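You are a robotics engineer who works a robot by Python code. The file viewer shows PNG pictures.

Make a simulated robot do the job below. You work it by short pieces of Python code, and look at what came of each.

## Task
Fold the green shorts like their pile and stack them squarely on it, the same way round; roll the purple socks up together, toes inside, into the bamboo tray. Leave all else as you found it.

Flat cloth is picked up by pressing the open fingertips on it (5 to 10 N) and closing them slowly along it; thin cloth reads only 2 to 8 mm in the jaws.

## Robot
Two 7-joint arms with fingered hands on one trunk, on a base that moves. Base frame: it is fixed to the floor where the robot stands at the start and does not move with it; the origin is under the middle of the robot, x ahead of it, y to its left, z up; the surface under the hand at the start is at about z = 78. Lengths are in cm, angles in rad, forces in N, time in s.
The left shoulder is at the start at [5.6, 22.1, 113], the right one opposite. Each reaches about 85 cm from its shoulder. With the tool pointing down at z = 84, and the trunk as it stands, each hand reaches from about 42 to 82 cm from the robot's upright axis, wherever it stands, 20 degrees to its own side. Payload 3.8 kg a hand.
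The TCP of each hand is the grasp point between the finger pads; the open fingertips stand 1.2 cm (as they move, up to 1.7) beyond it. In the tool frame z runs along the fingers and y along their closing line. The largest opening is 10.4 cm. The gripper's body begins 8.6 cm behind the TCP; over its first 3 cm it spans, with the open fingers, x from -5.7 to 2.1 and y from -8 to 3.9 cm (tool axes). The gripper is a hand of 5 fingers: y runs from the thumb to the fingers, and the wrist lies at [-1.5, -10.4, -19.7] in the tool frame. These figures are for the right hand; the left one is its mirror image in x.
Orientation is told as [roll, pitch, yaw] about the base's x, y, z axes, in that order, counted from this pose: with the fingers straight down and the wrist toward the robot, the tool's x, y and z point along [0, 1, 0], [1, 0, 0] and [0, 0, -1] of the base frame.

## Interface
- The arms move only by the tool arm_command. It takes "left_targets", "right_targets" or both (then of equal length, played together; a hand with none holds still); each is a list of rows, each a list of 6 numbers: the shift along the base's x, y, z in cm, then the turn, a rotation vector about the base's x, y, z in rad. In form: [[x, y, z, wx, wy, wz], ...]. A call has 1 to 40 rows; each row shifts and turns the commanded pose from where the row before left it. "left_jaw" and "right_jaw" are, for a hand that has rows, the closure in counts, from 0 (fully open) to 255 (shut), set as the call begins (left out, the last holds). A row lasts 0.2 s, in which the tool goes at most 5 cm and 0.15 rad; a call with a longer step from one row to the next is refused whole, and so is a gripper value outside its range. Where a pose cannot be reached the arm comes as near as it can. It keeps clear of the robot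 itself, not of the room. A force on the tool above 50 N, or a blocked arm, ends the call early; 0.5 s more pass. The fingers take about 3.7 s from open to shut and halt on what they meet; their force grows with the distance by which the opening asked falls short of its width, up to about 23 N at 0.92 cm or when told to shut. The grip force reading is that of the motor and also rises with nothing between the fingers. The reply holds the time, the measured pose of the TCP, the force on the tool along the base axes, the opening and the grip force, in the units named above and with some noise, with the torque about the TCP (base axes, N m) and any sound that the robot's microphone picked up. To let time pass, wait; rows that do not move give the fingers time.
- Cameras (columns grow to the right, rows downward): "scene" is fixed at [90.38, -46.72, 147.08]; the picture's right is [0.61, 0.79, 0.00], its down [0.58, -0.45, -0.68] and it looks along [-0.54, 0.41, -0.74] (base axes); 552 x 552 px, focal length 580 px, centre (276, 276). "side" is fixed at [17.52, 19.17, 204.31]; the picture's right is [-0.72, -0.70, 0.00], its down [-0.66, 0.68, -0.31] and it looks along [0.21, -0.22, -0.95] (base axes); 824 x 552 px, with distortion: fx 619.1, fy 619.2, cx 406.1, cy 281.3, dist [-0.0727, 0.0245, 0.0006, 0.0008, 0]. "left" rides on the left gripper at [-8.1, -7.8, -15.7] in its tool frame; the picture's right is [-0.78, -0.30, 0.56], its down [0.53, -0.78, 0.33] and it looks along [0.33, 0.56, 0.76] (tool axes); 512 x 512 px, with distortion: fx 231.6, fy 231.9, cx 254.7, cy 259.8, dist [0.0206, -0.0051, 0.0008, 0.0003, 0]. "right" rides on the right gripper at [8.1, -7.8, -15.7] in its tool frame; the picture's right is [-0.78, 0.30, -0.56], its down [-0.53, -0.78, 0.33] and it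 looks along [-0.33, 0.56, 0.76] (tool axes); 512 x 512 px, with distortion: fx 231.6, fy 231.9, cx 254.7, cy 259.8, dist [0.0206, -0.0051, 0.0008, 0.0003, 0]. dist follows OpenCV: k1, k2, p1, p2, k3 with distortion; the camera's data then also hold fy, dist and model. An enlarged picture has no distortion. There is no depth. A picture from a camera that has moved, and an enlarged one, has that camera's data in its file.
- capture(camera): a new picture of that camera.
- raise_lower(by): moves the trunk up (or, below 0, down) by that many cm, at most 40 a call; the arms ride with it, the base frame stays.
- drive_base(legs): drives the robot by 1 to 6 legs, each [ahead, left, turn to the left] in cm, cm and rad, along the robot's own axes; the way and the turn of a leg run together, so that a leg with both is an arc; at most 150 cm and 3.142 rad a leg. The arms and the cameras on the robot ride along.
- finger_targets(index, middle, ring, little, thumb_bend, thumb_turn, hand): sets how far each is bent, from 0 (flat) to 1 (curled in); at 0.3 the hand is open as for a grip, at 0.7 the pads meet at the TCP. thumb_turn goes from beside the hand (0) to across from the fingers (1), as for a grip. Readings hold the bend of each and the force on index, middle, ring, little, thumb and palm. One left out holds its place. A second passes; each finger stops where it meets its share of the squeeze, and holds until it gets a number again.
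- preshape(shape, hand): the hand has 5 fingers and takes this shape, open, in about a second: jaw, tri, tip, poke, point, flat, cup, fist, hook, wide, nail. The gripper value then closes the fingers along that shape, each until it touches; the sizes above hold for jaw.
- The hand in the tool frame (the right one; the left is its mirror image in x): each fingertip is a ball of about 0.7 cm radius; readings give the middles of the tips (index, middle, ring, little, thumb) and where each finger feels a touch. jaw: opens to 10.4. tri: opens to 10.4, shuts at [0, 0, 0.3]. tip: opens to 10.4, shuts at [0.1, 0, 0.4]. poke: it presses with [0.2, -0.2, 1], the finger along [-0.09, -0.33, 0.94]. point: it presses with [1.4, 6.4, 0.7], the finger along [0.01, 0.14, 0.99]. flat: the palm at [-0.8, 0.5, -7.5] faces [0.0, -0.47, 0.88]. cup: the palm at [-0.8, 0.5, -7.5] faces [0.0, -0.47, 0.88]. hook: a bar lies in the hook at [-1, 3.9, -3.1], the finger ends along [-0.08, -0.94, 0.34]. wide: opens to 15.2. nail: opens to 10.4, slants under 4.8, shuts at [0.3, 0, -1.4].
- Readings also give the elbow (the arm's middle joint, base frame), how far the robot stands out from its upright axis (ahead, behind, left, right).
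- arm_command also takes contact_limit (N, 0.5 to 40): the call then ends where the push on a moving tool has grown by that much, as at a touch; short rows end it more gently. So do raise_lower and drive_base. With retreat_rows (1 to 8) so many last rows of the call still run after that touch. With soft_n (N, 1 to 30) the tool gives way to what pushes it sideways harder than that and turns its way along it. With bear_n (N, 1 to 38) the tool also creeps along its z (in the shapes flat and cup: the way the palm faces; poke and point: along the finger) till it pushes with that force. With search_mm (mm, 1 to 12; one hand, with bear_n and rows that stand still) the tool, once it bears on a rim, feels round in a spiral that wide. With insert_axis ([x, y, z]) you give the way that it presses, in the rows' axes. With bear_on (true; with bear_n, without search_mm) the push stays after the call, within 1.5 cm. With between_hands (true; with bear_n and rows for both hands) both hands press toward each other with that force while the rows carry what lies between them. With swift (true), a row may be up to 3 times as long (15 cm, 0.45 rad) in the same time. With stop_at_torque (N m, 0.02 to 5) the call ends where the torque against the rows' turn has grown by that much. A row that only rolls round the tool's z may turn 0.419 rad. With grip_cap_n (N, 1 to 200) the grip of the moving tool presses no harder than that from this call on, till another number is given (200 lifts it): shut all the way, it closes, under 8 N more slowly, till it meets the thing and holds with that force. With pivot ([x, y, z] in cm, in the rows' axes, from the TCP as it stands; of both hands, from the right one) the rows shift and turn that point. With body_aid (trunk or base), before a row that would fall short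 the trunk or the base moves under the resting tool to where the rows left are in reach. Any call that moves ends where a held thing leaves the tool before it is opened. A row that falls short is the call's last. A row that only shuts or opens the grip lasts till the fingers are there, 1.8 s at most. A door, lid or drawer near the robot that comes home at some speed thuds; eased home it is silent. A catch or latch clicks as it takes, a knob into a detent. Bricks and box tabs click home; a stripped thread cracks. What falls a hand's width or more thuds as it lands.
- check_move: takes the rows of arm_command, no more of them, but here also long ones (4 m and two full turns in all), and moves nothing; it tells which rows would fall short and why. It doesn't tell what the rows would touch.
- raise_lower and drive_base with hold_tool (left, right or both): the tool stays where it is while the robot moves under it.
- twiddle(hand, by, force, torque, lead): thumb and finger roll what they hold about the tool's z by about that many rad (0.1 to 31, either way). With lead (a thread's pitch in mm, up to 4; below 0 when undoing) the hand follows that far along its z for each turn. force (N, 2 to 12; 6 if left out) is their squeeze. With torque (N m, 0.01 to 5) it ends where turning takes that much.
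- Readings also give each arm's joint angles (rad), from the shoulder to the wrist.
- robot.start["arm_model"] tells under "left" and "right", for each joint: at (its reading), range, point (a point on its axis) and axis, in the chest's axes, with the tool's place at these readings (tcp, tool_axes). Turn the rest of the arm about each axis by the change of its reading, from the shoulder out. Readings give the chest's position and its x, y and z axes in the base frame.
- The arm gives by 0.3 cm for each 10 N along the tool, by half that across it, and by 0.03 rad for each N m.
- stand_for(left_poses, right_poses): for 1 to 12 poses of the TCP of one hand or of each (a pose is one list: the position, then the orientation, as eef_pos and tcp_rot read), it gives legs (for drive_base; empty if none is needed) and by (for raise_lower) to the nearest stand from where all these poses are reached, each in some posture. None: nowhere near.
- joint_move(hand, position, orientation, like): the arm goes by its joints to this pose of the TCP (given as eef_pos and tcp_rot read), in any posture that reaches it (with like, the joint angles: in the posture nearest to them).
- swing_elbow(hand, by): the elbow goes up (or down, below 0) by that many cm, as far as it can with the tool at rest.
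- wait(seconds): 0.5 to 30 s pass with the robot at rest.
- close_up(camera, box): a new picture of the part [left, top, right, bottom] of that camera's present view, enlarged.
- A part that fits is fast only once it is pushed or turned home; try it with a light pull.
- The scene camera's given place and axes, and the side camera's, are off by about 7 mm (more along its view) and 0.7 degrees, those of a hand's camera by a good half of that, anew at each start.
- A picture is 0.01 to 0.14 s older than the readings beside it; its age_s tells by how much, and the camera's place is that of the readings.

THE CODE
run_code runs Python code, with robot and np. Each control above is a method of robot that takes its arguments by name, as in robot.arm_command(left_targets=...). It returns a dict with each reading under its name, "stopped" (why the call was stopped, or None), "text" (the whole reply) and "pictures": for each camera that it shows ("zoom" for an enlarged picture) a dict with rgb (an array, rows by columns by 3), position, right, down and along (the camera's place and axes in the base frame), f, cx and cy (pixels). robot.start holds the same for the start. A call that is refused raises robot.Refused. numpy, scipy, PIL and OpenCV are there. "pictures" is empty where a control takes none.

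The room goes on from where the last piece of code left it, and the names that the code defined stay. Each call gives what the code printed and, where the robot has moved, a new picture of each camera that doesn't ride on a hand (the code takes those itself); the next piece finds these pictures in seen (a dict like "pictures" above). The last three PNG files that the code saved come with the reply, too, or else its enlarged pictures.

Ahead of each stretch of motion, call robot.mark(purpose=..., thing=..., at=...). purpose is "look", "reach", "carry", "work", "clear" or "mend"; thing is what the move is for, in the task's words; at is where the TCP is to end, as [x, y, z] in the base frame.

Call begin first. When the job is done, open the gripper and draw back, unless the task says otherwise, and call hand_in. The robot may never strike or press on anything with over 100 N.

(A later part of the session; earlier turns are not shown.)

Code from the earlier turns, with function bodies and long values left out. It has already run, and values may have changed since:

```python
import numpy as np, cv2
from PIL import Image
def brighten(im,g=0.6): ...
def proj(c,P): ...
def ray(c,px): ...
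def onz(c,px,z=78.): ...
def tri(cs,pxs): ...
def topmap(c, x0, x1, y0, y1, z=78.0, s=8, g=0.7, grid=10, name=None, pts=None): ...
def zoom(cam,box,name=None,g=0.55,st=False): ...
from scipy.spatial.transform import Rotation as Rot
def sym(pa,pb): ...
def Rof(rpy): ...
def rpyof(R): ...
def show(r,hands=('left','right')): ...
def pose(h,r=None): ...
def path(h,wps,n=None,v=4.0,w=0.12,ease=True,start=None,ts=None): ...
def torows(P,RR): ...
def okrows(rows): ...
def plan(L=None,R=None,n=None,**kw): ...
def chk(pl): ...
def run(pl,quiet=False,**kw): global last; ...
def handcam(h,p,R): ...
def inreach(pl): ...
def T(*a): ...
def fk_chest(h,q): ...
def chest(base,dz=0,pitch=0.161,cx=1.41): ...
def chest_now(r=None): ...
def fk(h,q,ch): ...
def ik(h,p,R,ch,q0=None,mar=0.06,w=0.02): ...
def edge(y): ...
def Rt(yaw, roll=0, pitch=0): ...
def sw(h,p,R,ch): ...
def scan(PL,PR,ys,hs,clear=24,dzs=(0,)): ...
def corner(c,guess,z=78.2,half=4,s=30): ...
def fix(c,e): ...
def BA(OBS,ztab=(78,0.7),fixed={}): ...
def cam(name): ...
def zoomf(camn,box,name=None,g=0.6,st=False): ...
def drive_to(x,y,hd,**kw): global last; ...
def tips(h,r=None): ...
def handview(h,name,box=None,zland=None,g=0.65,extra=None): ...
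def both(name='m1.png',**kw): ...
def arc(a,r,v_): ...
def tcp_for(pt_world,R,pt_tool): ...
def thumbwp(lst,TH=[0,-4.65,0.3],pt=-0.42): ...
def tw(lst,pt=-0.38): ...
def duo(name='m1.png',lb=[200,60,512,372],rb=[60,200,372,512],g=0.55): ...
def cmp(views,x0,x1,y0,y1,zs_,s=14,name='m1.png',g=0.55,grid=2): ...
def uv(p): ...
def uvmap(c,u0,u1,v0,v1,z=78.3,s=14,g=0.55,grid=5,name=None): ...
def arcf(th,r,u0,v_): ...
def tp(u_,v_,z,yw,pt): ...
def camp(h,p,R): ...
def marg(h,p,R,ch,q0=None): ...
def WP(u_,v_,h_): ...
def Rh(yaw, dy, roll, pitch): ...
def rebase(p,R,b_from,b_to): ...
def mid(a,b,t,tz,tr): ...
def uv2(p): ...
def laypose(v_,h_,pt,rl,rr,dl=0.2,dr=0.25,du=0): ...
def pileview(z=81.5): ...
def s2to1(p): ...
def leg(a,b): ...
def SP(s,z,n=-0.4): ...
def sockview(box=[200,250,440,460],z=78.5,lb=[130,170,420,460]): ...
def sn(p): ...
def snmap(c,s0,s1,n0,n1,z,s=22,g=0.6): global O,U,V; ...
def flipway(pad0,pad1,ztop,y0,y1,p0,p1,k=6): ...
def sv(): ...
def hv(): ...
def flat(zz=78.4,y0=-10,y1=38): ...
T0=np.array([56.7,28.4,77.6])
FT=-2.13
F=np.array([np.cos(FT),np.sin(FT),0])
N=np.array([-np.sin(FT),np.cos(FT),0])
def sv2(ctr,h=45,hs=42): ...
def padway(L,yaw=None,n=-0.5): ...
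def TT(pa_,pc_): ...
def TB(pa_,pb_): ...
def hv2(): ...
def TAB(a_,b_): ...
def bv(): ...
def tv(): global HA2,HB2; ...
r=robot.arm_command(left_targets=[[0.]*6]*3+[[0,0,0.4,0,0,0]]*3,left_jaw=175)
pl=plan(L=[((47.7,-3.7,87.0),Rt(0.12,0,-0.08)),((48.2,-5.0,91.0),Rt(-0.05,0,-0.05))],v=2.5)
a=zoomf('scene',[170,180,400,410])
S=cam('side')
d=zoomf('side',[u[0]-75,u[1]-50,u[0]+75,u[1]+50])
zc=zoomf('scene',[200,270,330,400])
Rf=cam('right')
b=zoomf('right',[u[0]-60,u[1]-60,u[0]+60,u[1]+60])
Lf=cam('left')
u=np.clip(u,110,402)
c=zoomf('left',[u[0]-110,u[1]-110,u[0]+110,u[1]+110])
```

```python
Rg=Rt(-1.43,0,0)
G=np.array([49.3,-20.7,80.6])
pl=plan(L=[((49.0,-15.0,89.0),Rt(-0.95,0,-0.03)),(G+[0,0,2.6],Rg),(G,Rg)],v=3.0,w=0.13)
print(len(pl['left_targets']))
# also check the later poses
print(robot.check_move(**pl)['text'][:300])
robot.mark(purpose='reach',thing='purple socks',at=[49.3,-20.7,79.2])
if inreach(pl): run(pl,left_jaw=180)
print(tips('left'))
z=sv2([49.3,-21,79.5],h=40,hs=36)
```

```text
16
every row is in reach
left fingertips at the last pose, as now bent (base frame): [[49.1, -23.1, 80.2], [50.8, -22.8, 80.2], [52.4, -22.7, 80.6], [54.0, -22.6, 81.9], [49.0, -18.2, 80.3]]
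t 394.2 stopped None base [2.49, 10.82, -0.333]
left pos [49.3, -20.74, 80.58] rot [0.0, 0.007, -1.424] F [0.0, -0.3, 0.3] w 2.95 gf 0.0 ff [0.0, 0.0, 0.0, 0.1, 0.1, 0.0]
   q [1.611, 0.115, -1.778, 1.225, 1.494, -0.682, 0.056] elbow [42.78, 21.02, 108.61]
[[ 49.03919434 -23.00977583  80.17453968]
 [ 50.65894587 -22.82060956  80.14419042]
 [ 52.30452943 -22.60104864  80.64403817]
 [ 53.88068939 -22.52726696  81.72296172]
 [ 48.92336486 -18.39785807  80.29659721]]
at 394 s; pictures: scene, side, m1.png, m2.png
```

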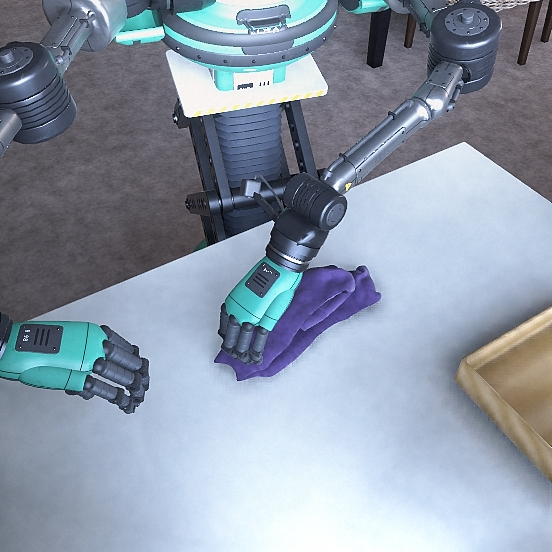

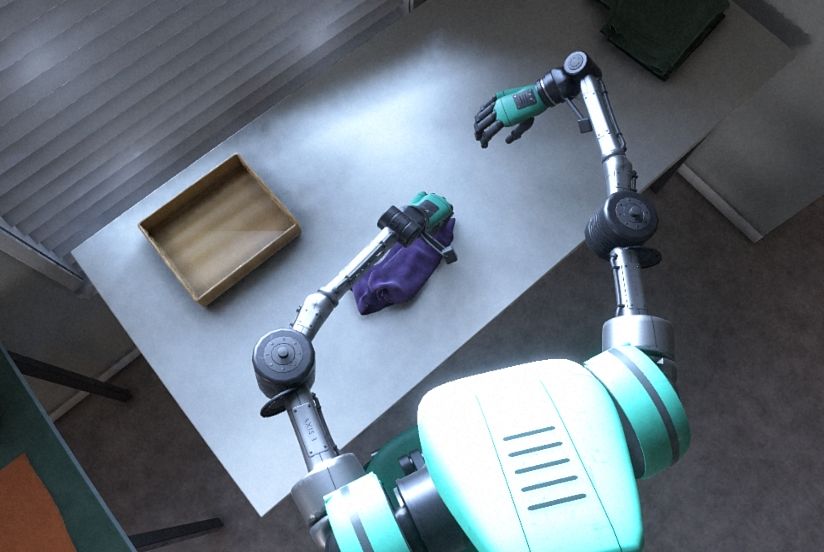

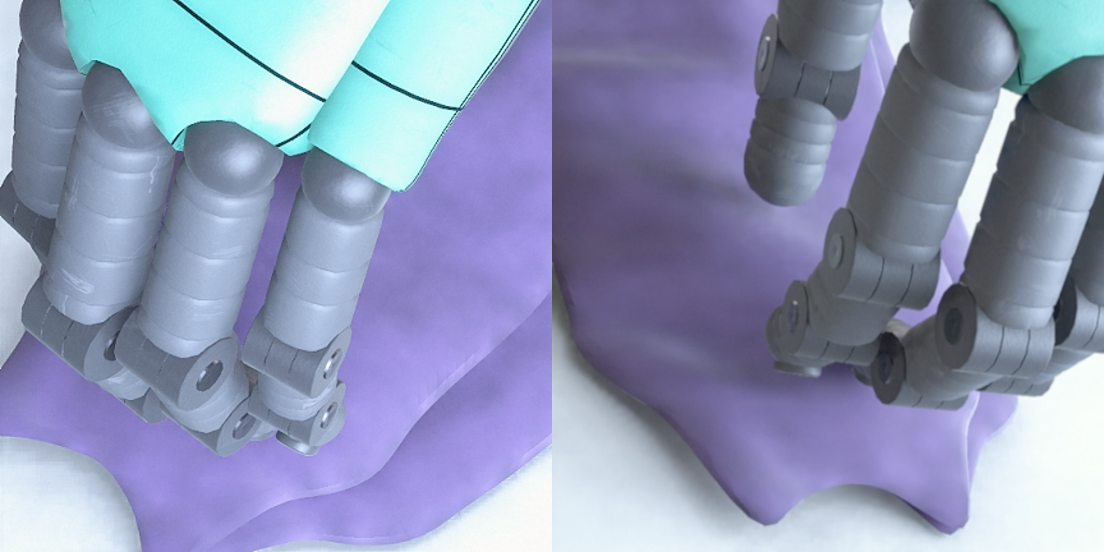

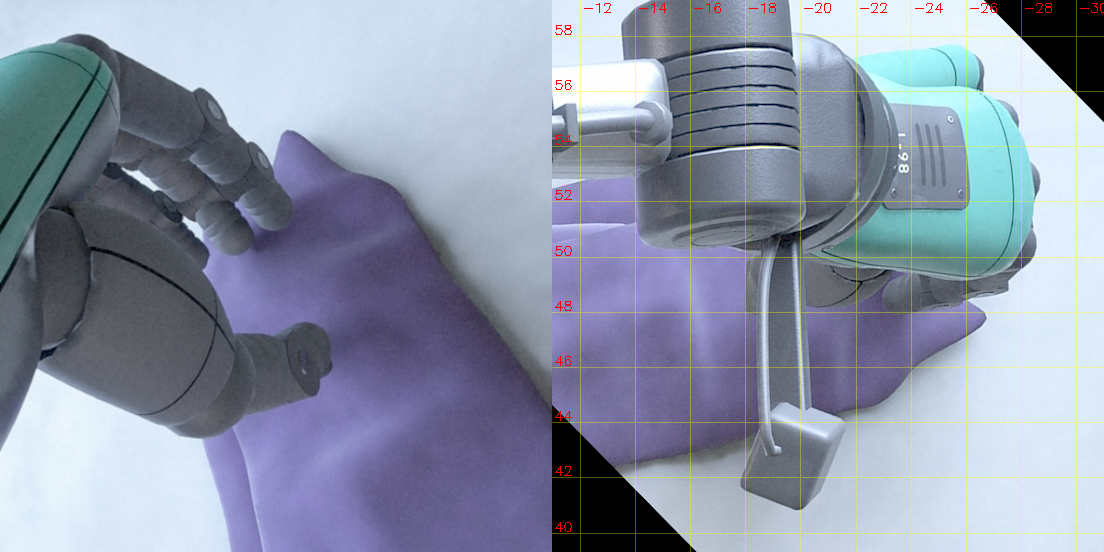

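```python
robot.mark(purpose='reach',thing='purple socks',at=[49.3,-20.7,79.1])
r=robot.arm_command(left_targets=[[0.]*6]*6,bear_n=7); last=r; show(r,['left'])
r=robot.arm_command(left_targets=[[0.]*6]*7,bear_n=7,left_jaw=255); last=r; show(r,['left'])
robot.mark(purpose='carry',thing='purple socks',at=[49.0,-18.5,85])
p,_=pose('left')
pl=plan(L=[(p+[0,0.2,2.0],None),((49.0,-18.8,84.5),None)],v=1.5)
if inreach(pl): run(pl)
z=sv2([49.3,-20,82],h=45,hs=42)
```

```text
t 395.9 stopped None base [2.49, 10.82, -0.333]
left pos [49.32, -20.74, 79.23] rot [0.002, 0.003, -1.424] F [0.1, -0.1, 5.9] w 2.95 gf 0.2 ff [0.0, 0.1, 0.0, 0.1, 0.0, 0.0]
   q [1.581, 0.106, -1.782, 1.203, 1.478, -0.663, 0.047] elbow [42.6, 20.79, 107.79]
t 399.2 stopped None base [2.49, 10.82, -0.333]
left pos [49.41, -20.7, 79.22] rot [0.003, 0.003, -1.422] F [0.1, 0.8, 7.1] w 0.0 gf 22.9 ff [0.0, 0.0, 0.1, 0.0, 0.1, 0.0]
   q [1.581, 0.106, -1.78, 1.201, 1.478, -0.667, 0.045] elbow [42.6, 20.79, 107.79]
t 401.0 stopped None base [2.49, 10.82, -0.333]
left pos [48.96, -18.86, 84.22] rot [0.0, 0.005, -1.424] F [0.4, -0.2, 0.0] w 0.0 gf 23.1 ff [0.0, 0.1, 0.1, 0.0, 0.1, 0.1]
   q [1.665, 0.209, -1.737, 1.37, 1.47, -0.742, 0.115] elbow [43.69, 23.5, 110.3]
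at 401 s; pictures: scene, side, m1.png, m2.png
```

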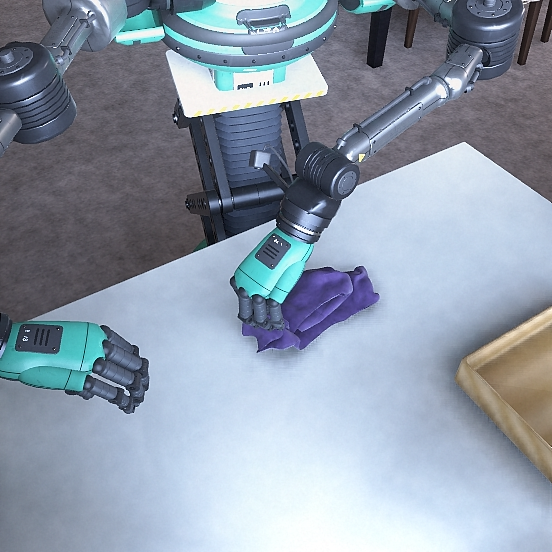

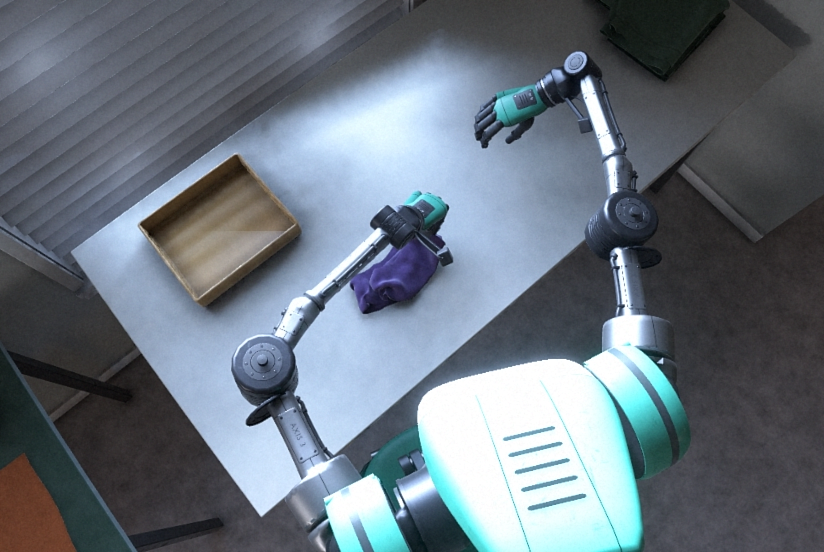

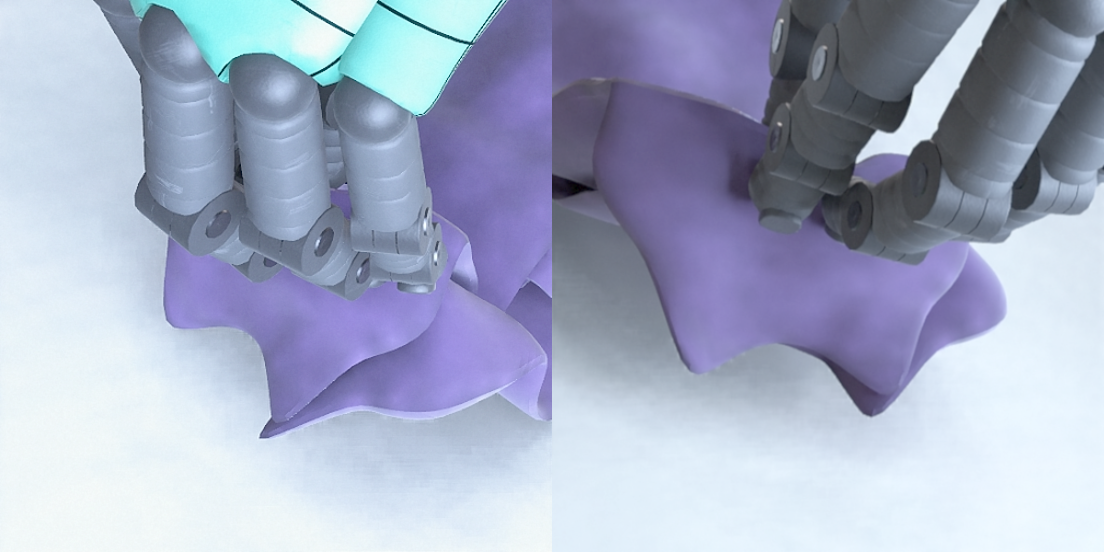

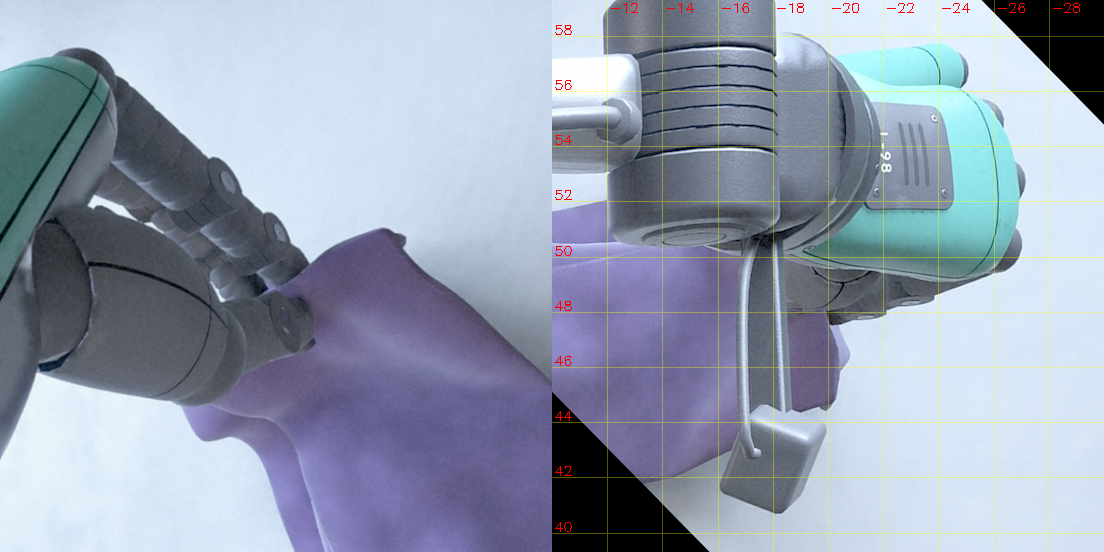

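```python
print(T0,FT,F,N)
def chk(wps,h='left'):
    p0,R0_=pose(h); rows=[]
    for p,R_ in wps:
        rows.append(list(np.array(p,float)-p0)+list(Rot.from_matrix(R_@R0_.T).as_rotvec())); p0,R0_=np.array(p,float),R_
    return robot.check_move(**{h+'_targets':[[float(x) for x in r_] for r_ in rows]})['text'][:600]
W=[((48,-11,96),Rt(-1.5,0,0)),((47,-6,106),Rt(-1.55,0,-0.1)),((46.5,-4,114),Rt(-1.57,0,-0.15)),((46,10,102),Rt(-1.7,0,-0.1)),((46,27,84.5),Rt(-1.85,0,0)),((45,23,84),Rt(-1.9,0,0.6)),((44.5,22,82),Rt(-1.9,0,1.05))]
print(chk(W))
```

```text
[56.7 28.4 77.6] -2.13 [-0.53051134 -0.84767784  0.        ] [ 0.84767784 -0.53051134  0.        ]
every row is in reach
left fingertips at the last pose, as now bent (base frame): [[44.0, 22.5, 81.4], [45.5, 21.9, 81.4], [47.1, 21.1, 82.0], [48.2, 19.6, 82.4], [44.8, 22.9, 82.7]]
at 401 s; pictures: scene, side
```

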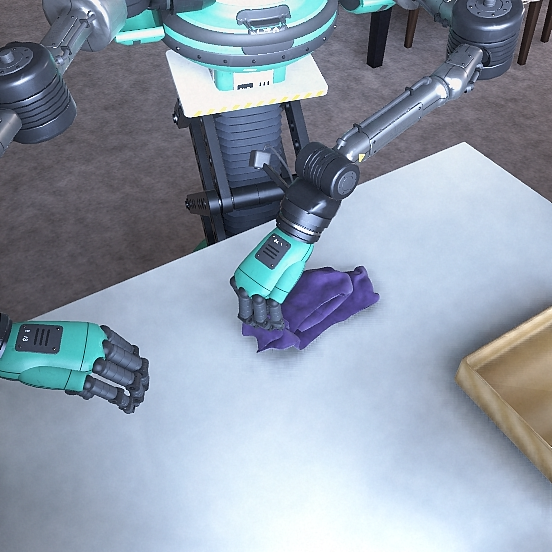

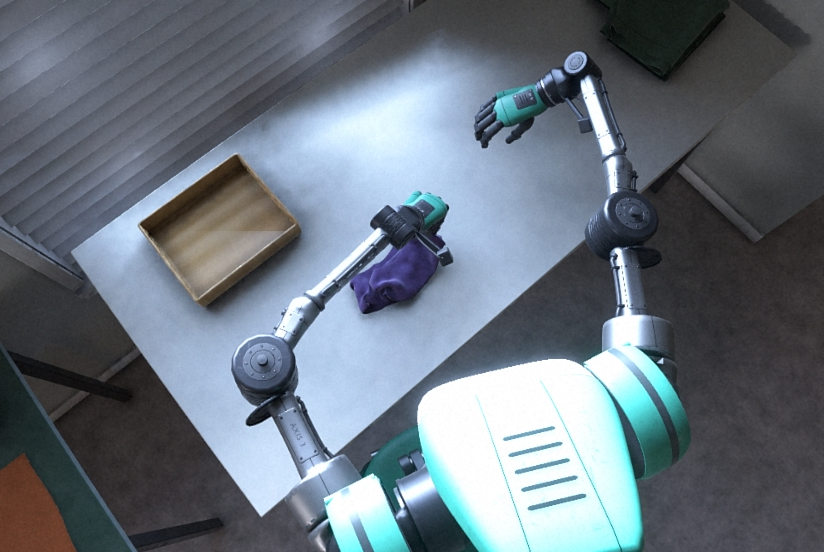

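```python
robot.mark(purpose='carry',thing='purple socks',at=[48,-5.5,111])
pl=plan(L=[((48.6,-12,95),Rt(-1.47,0,0)),((48.2,-7.5,104),Rt(-1.52,0,-0.05)),((48,-5.5,111),Rt(-1.55,0,-0.1))],v=2.6)
if inreach(pl): run(pl)
a=zoomf('scene',[200,60,480,340]); Rf=cam('right'); u=proj(Rf,np.array([48,-5,93.])); print(u); u=np.clip(u,110,402); b=zoomf('right',[u[0]-110,u[1]-110,u[0]+110,u[1]+110])
Image.fromarray(np.hstack([brighten(a['rgb'],0.7),cv2.resize(brighten(b['rgb'],0.6),(552,552))])).save('m1.png')
Lf=cam('left'); Image.fromarray(cv2.resize(brighten(Lf['rgb'],0.6),(768,768))).save('m2.png')
```

```text
t 404.5 stopped None base [2.49, 10.82, -0.333]
left pos [47.95, -5.43, 110.94] rot [0.0, -0.098, -1.55] F [-0.5, -0.5, -0.2] w 0.0 gf 22.8 ff [0.0, 0.0, 0.0, 0.0, 0.1, 0.0]
   q [1.995, 0.684, -1.403, 1.751, 1.909, -1.115, -0.101] elbow [42.71, 37.62, 119.6]
[179.13052929  46.02811218]
at 405 s; pictures: scene, side, m1.png, m2.png
```

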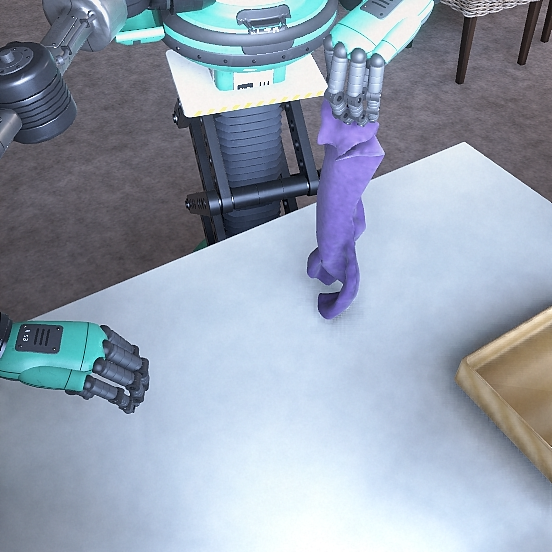

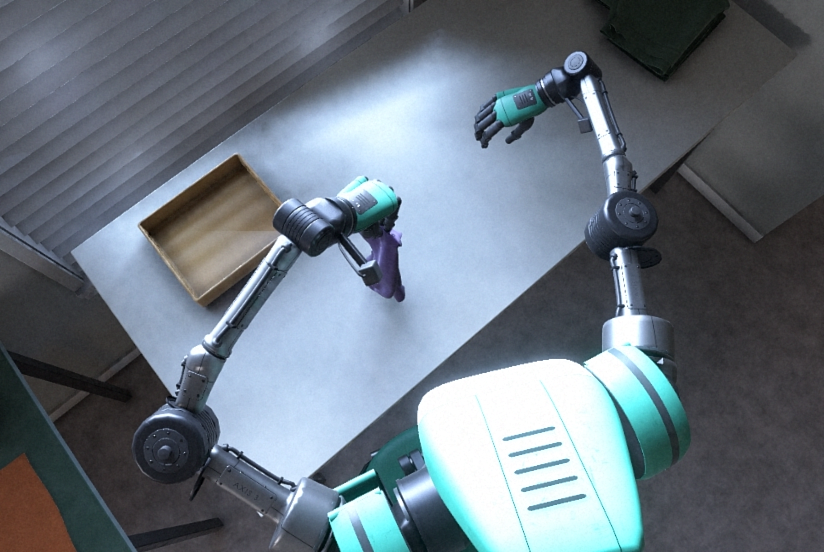

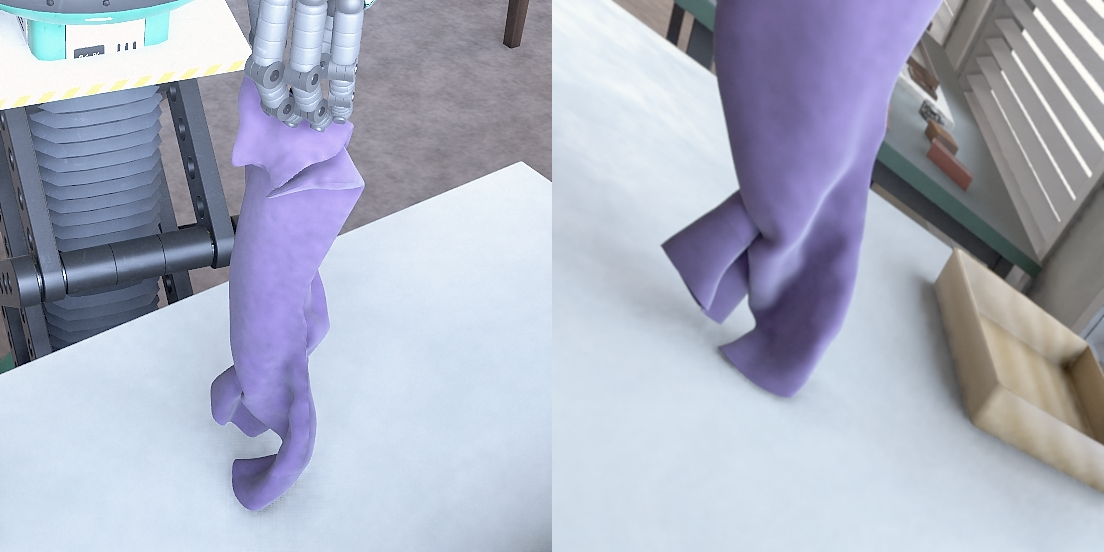

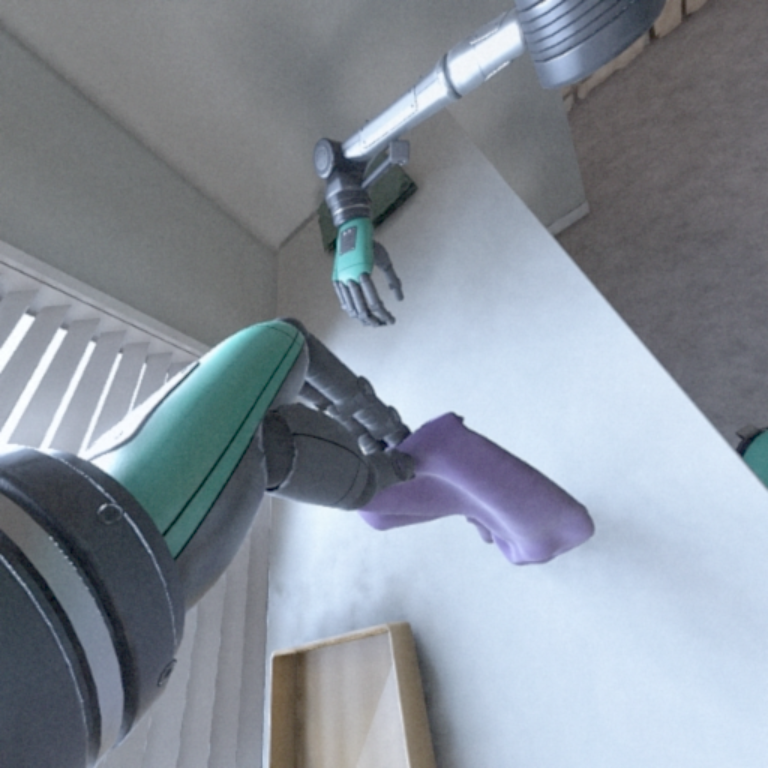

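```python
a=zoomf('scene',[280,210,400,330]); b=zoomf('right',[95,40,235,180])
Image.fromarray(np.hstack([brighten(a['rgb'],0.6),cv2.resize(brighten(b['rgb'],0.55),(552,552))])).save('m1.png')
c=zoomf('left',[230,240,410,420]); d=zoomf('side',[320,210,460,310])
Image.fromarray(np.hstack([cv2.resize(brighten(c['rgb'],0.55),(552,552)),cv2.resize(brighten(d['rgb'],0.5),(824,552))])).save('m2.png')
HA,HB=a,b
```

```text
at 406 s; pictures: m1.png, m2.png
```

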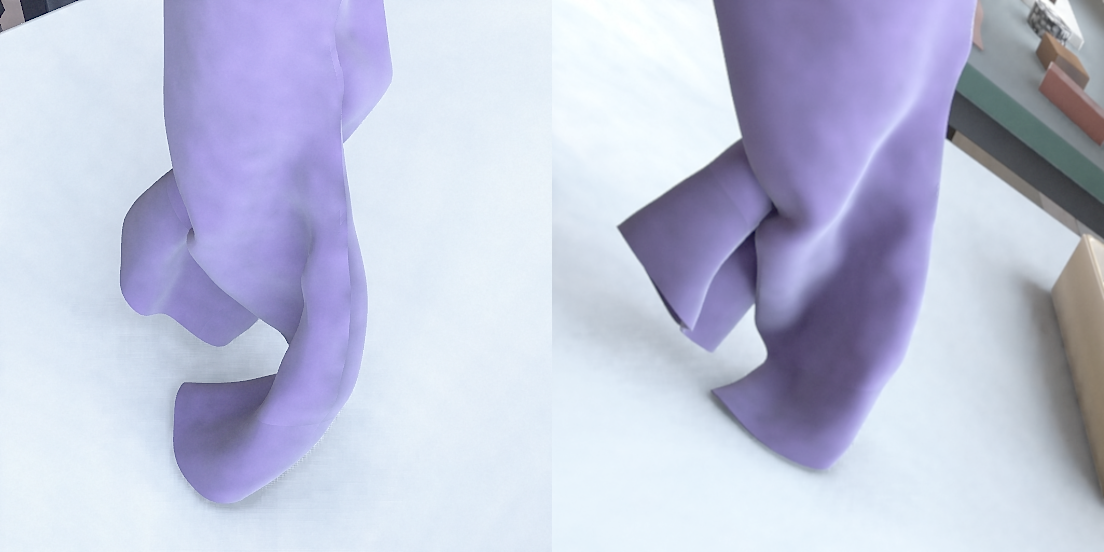

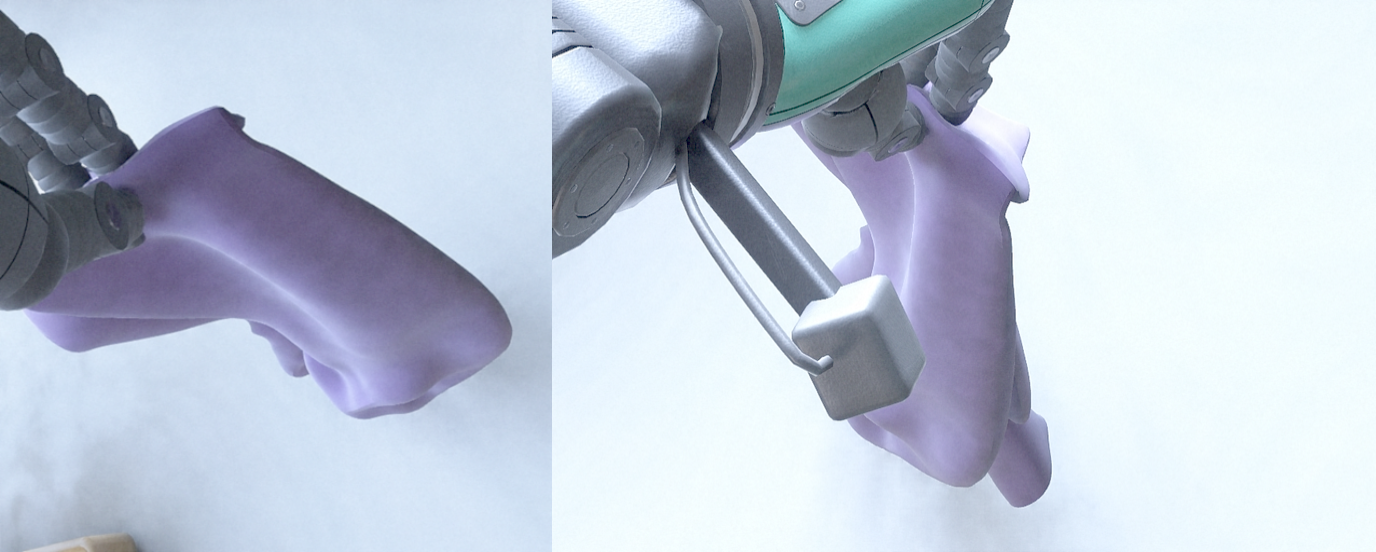

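```python
kk=HB['rgb'].shape[0]/552; print(kk, HA['rgb'].shape)
def TT(pa,pb): return T(HA,np.array(pa,float),HB,(np.array(pb,float)-[552,0])*kk)
print('B c1',TT((180,383),(712,390)))
print('B c2',TT((220,503),(828,468)))
print('B c2b',TT((200,497),(800,466)))
print('A c1',TT((122,285),(618,228)))
print('A c2',TT((155,313),(690,330)))
print('A c3',TT((220,345),(712,350)))
print('B heel',TT((190,235),(776,212)))
print('A fold',TT((173,172),(742,140)))
```

```text
0.927536231884058 (552, 552, 3)
B c1 (array([46.5, -6.5, 77.9]), [[0.0, -2.0], [1.0, 2.0]])
B c2 (array([51.3, -8.8, 77.9]), [[0.0, -3.0], [1.0, 2.0]])
B c2b (array([50.3, -8.7, 77.3]), [[1.0, -6.0], [1.0, 4.0]])
A c1 (array([42.9, -6.4, 81.5]), [[-2.0, -39.0], [18.0, 39.0]])
A c2 (array([45.1, -6.6, 80.2]), [[-0.0, -1.0], [0.0, 1.0]])
A c3 (array([46.4, -4.7, 78.6]), [[0.0, -3.0], [1.0, 2.0]])
B heel (array([46.7, -6.8, 85.9]), [[-0.0, -11.0], [3.0, 10.0]])
A fold (array([45.1, -6.3, 87.3]), [[-1.0, -13.0], [5.0, 13.0]])
at 406 s; pictures: none, as the robot has not moved
```

```python
kc=c['rgb'].shape[0]/552; kd=d['rgb'].shape[1]/824
for nm,pc in (('L(510,340)',(510,340)),('L(490,355)',(490,355)),('L(360,415)',(360,415)),('L(75,350)',(75,350))):
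    for nd,pd in (('S(965,485)',(965,485)),('S(850,420)',(850,420))):
        print(nm,nd,T(c,np.array(pc)*kc,d,(np.array(pd)-[552,0])*kd))
    print(nm,'scene(392,75)',T(c,np.array(pc)*kc,HA,np.array((392.,75))))
print(T(d,(np.array((850,420))-[552,0])*kd,HA,np.array((392.,75))))
print(T(d,(np.array((965,485))-[552,0])*kd,HA,np.array((392.,75))))
print(T(d,(np.array((1020,505))-[552,0])*kd,HB,(np.array((618.,228))-[552,0])*kk))
a2=zoomf('scene',[250,90,450,290]); b2=zoomf('right',[60,0,300,240])
Image.fromarray(np.hstack([brighten(a2['rgb'],0.6),cv2.resize(brighten(b2['rgb'],0.55),(552,552))])).save('m1.png')
```

```text
L(510,340) S(965,485) (array([41.5, -0.9, 95.9]), [[-1.0, -3.0], [-3.0, 2.0]])
L(510,340) S(850,420) (array([ 40.2,   3.2, 117.2]), [[32.0, 62.0], [18.0, -15.0]])
L(510,340) scene(392,75) (array([44.3, -0.1, 87.8]), [[-24.0, 59.0], [-89.0, -18.0]])
L(490,355) S(965,485) (array([42.7, -1.7, 90.4]), [[-2.0, -8.0], [-8.0, 5.0]])
L(490,355) S(850,420) (array([ 40.6,   2.9, 115.5]), [[20.0, 48.0], [17.0, -13.0]])
L(490,355) scene(392,75) (array([44.9, -0.1, 88. ]), [[-19.0, 50.0], [-75.0, -13.0]])
L(360,415) S(965,485) (array([ 26.8,  11.3, 169.7]), [[-10334.0, -14.0], [-11.0, -179.0]])
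L(360,415) S(850,420) (array([48.6, -1.3, 88.1]), [[15.0, -5.0], [-15.0, -16.0]])
L(360,415) scene(392,75) (array([48.8, -0.9, 90.7]), [[-1.0, 2.0], [-3.0, -0.0]])
L(75,350) S(965,485) (array([ 32.9,   7. , 136. ]), [[-10070.0, 40.0], [-28.0, 12.0]])
L(75,350) S(850,420) (array([ 36.6,   5.9, 130.8]), [[-10070.0, -34.0], [11.0, -4.0]])
L(75,350) scene(392,75) (array([55.9, -6.7, 99.2]), [[12.0, -27.0], [49.0, -3.0]])
(array([47.8, -0.5, 89.8]), [[-18.0, -0.0], [-20.0, -1.0]])
(array([45.1, -0.6, 88.2]), [[-75.0, -2.0], [-82.0, -8.0]])
(array([42.4, -4.5, 81.7]), [[4.0, 4.0], [5.0, 2.0]])
at 406 s; pictures: m1.png
```

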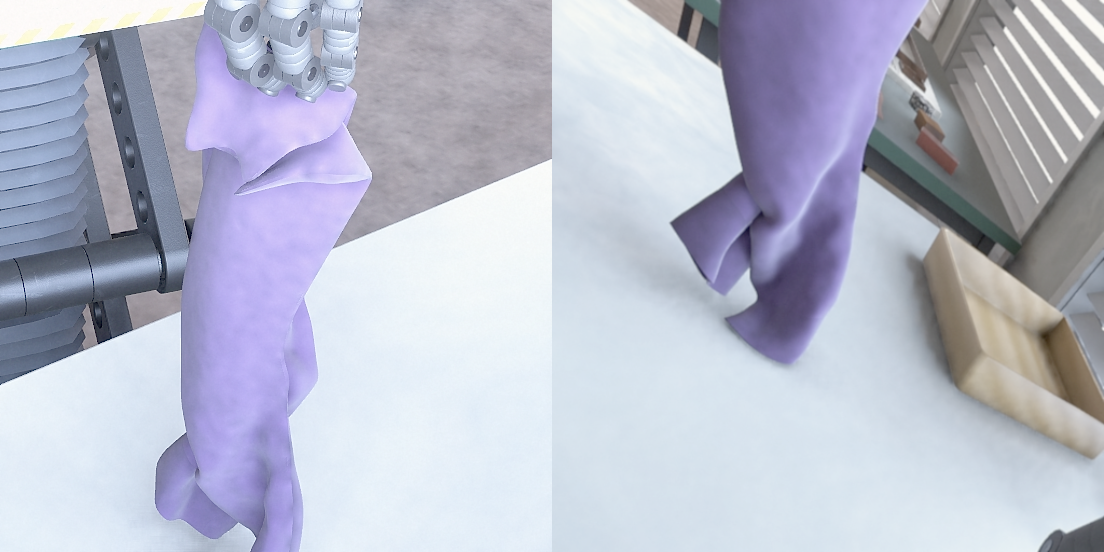

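```python
robot.mark(purpose='work',thing='purple socks',at=[50.0,15.0,95.5])
pl=plan(L=[((48.6,-1.5,107.5),Rt(-1.6,0,-0.1)),((49.4,6.5,101.5),Rt(-1.68,0,-0.1)),((50.0,14.0,96.0),Rt(-1.74,0,-0.08))],v=2.2)
if inreach(pl): run(pl)
a=zoomf('scene',[270,110,500,340]); Rf=cam('right'); u=proj(Rf,np.array([48,3,83.])); print(u); u=np.clip(u,70,442); b=zoomf('right',[u[0]-70,u[1]-70,u[0]+70,u[1]+70])
Image.fromarray(np.hstack([brighten(a['rgb'],0.7),cv2.resize(brighten(b['rgb'],0.6),(552,552))])).save('m1.png')
Lf=cam('left'); Image.fromarray(cv2.resize(brighten(Lf['rgb'],0.6),(768,768))).save('m2.png')
```

```text
t 408.9 stopped None base [2.49, 10.81, -0.333]
left pos [50.04, 14.01, 96.04] rot [0.0, -0.084, -1.74] F [-0.4, -0.7, 0.0] w 0.0 gf 22.6 ff [0.1, 0.1, 0.0, 0.0, 0.1, 0.0]
   q [1.644, 1.293, -1.415, 1.998, 2.082, -1.103, -0.808] elbow [34.28, 52.31, 112.4]
[151.003185    86.95488124]
at 409 s; pictures: scene, side, m1.png, m2.png
```

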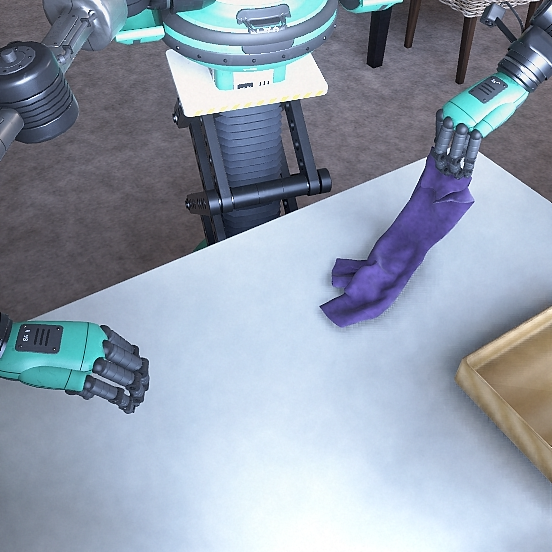

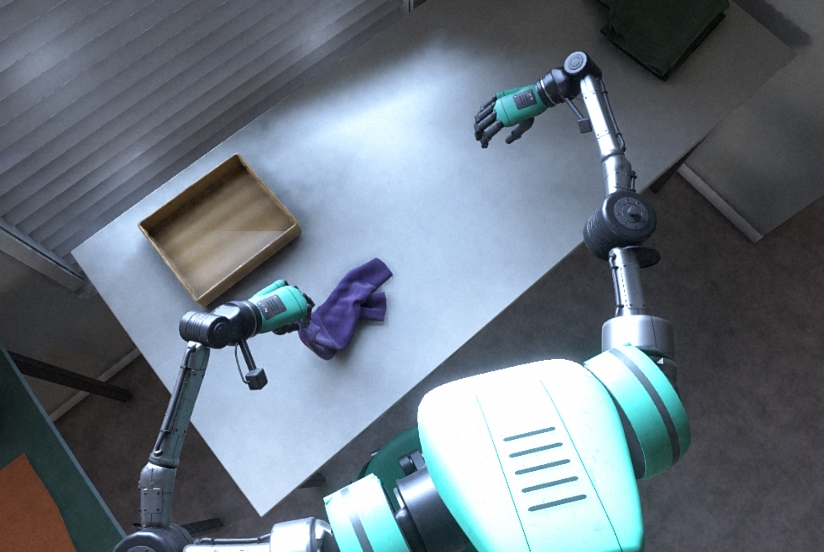

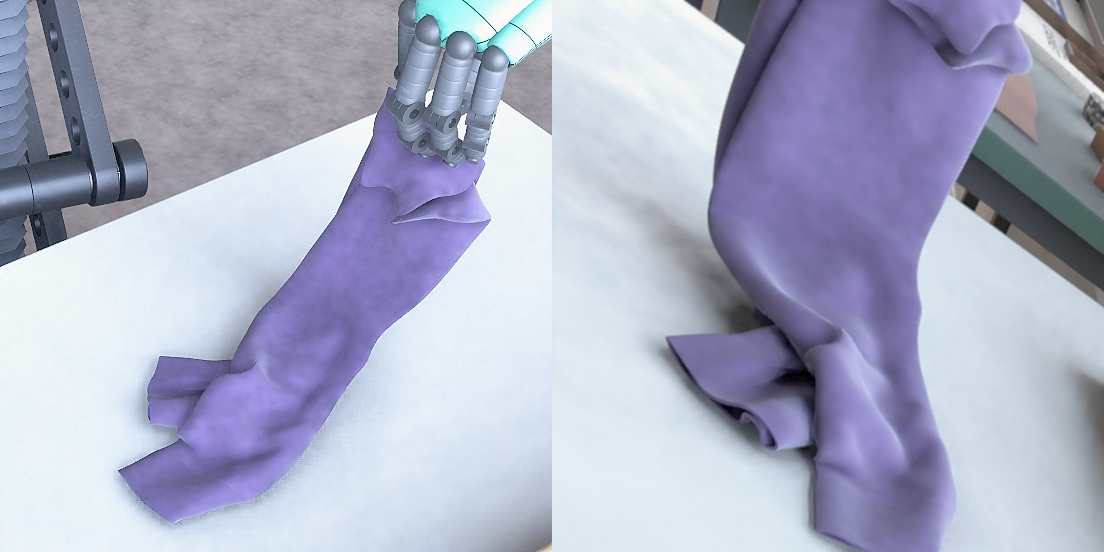

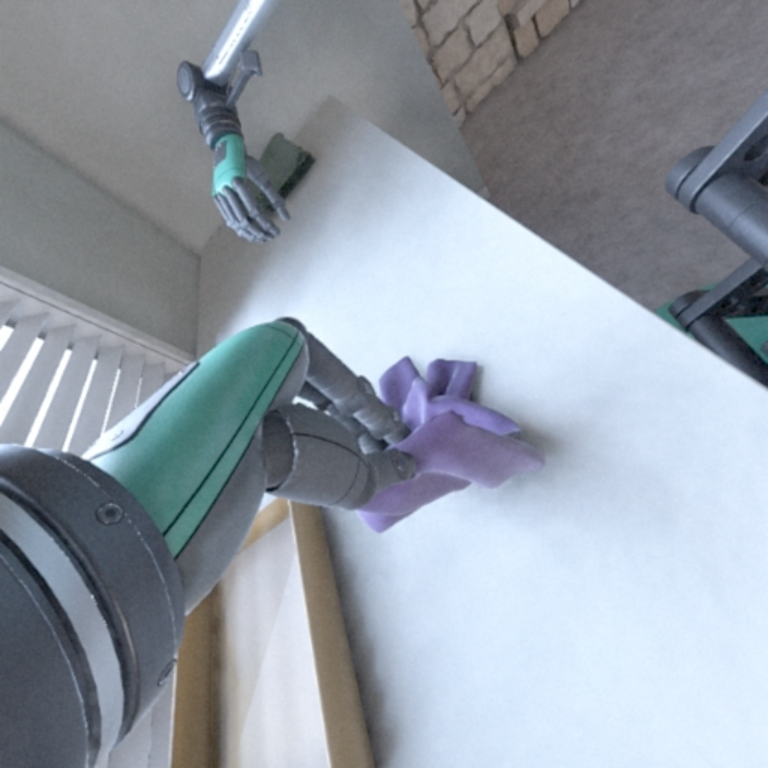

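```python
d=zoomf('side',[280,245,430,375]); zc=zoomf('scene',[300,200,440,340])
Image.fromarray(np.vstack([topmap(d,36,58,-12,18,z=78.8,s=26,grid=2,g=0.5),topmap(zc,36,58,-12,18,z=78.8,s=26,grid=2,g=0.6)])).save('m2.png')
c=zoomf('left',[230,225,380,375])
Image.fromarray(np.hstack([cv2.resize(brighten(c['rgb'],0.55),(640,640)),cv2.resize(brighten(d['rgb'],0.5),(int(640*d['rgb'].shape[1]/d['rgb'].shape[0]),640))])).save('m1.png')
```

```text
at 409 s; pictures: m2.png, m1.png
```

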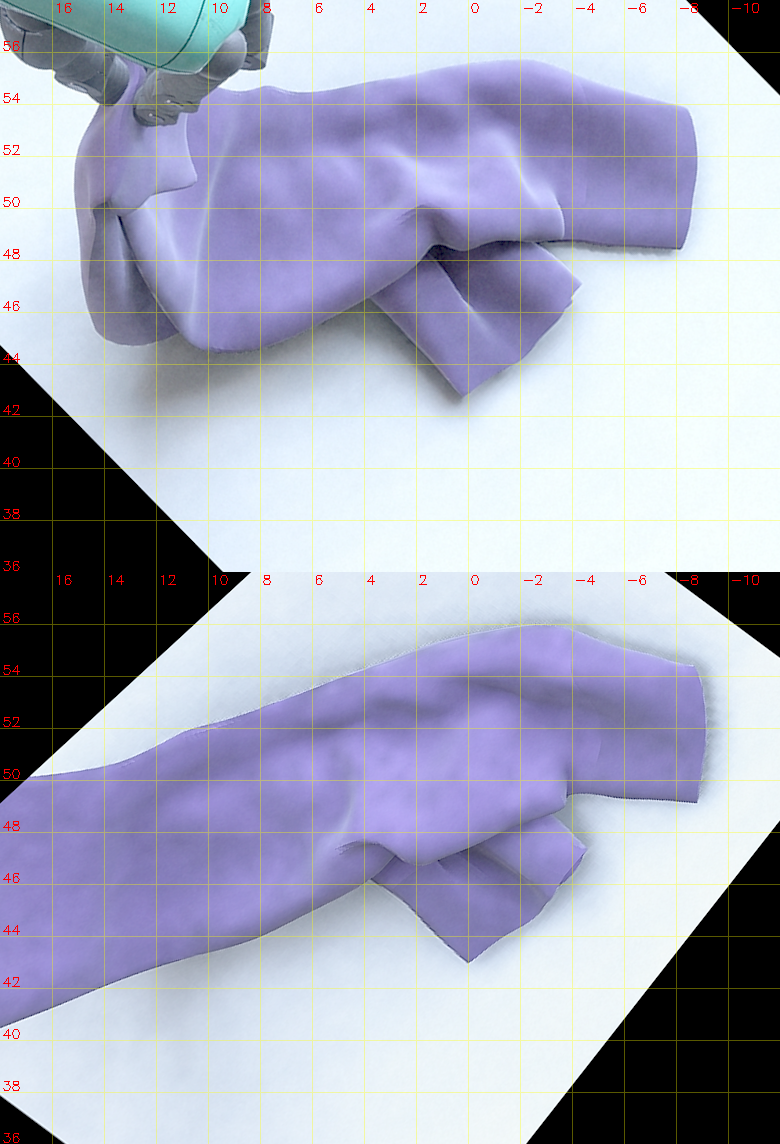

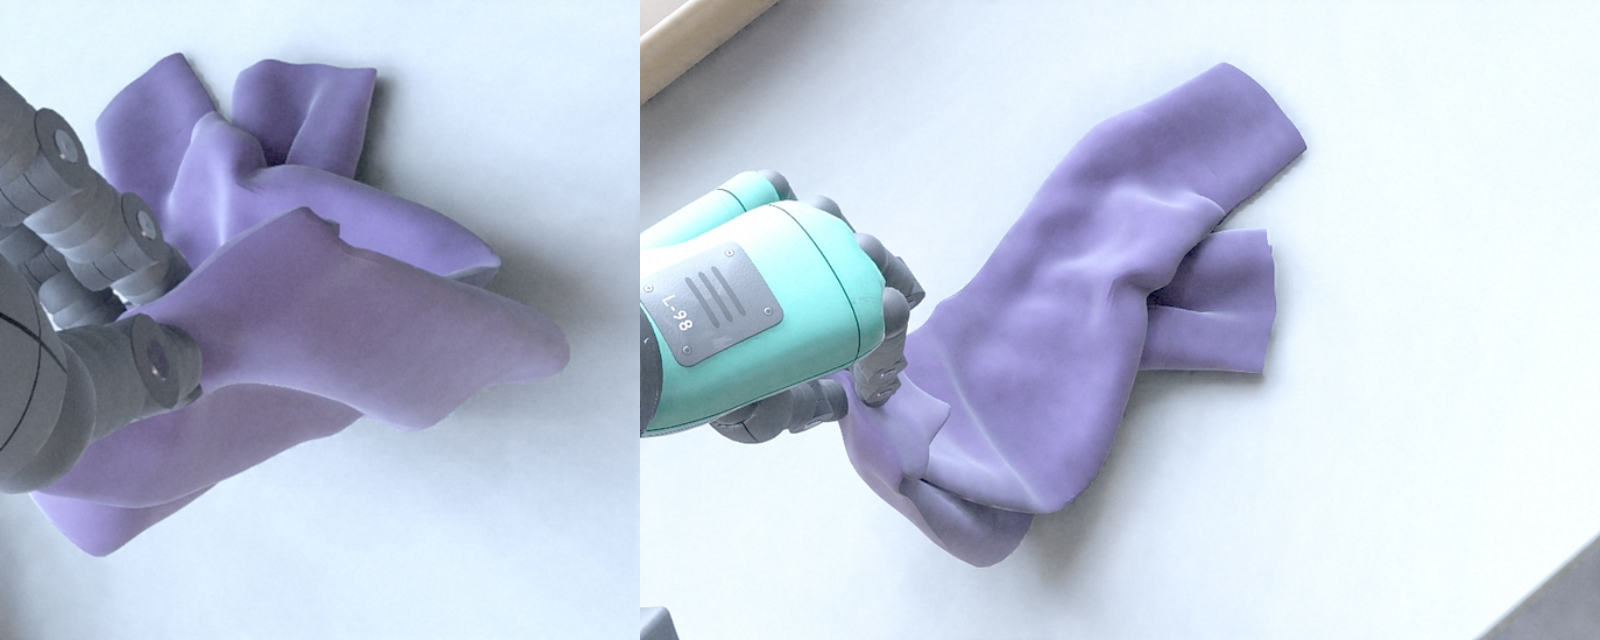

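```python
W=[((50.8,22,91.0),Rt(-1.78,0,-0.05)),((51.6,30.0,86.0),Rt(-1.82,0,0))]
print(chk(W+[((51.6,30.8,84.3),Rt(-1.82,0,0)),((50.8,27,84),Rt(-1.85,0,0.6)),((50.3,25,82),Rt(-1.85,0,1.05))]))
robot.mark(purpose='work',thing='purple socks',at=[51.6,30,86])
pl=plan(L=W,v=2.2)
if inreach(pl): run(pl)
d=zoomf('side',[220,255,430,440]); zc=zoomf('scene',[320,130,540,350])
Image.fromarray(np.vstack([topmap(d,38,60,-8,36,z=78.8,s=22,grid=2,g=0.5),topmap(zc,38,60,-8,36,z=78.8,s=22,grid=2,g=0.6)])).save('m2.png')
Rf=cam('right'); u=proj(Rf,np.array([49,12,81.])); u=np.clip(u,50,462); b=zoomf('right',[u[0]-50,u[1]-50,u[0]+50,u[1]+50])
Image.fromarray(np.hstack([brighten(zc['rgb'],0.7),cv2.resize(brighten(b['rgb'],0.6),(552,552))])).save('m1.png')
```

```text
every row is in reach
left fingertips at the last pose, as now bent (base frame): [[49.8, 25.3, 81.3], [51.3, 24.8, 81.5], [53.0, 24.2, 82.0], [54.1, 22.7, 82.4], [50.5, 25.8, 82.8]]
t 412.0 stopped None base [2.49, 10.82, -0.333]
left pos [51.58, 29.97, 85.95] rot [-0.005, 0.004, -1.824] F [0.0, -0.7, 0.1] w 0.0 gf 23.1 ff [0.0, 0.0, 0.0, 0.0, 0.0, 0.0]
   q [1.426, 1.548, -1.464, 1.847, 2.152, -1.194, -1.372] elbow [28.0, 56.41, 112.11]
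at 413 s; pictures: scene, side, m2.png, m1.png
```

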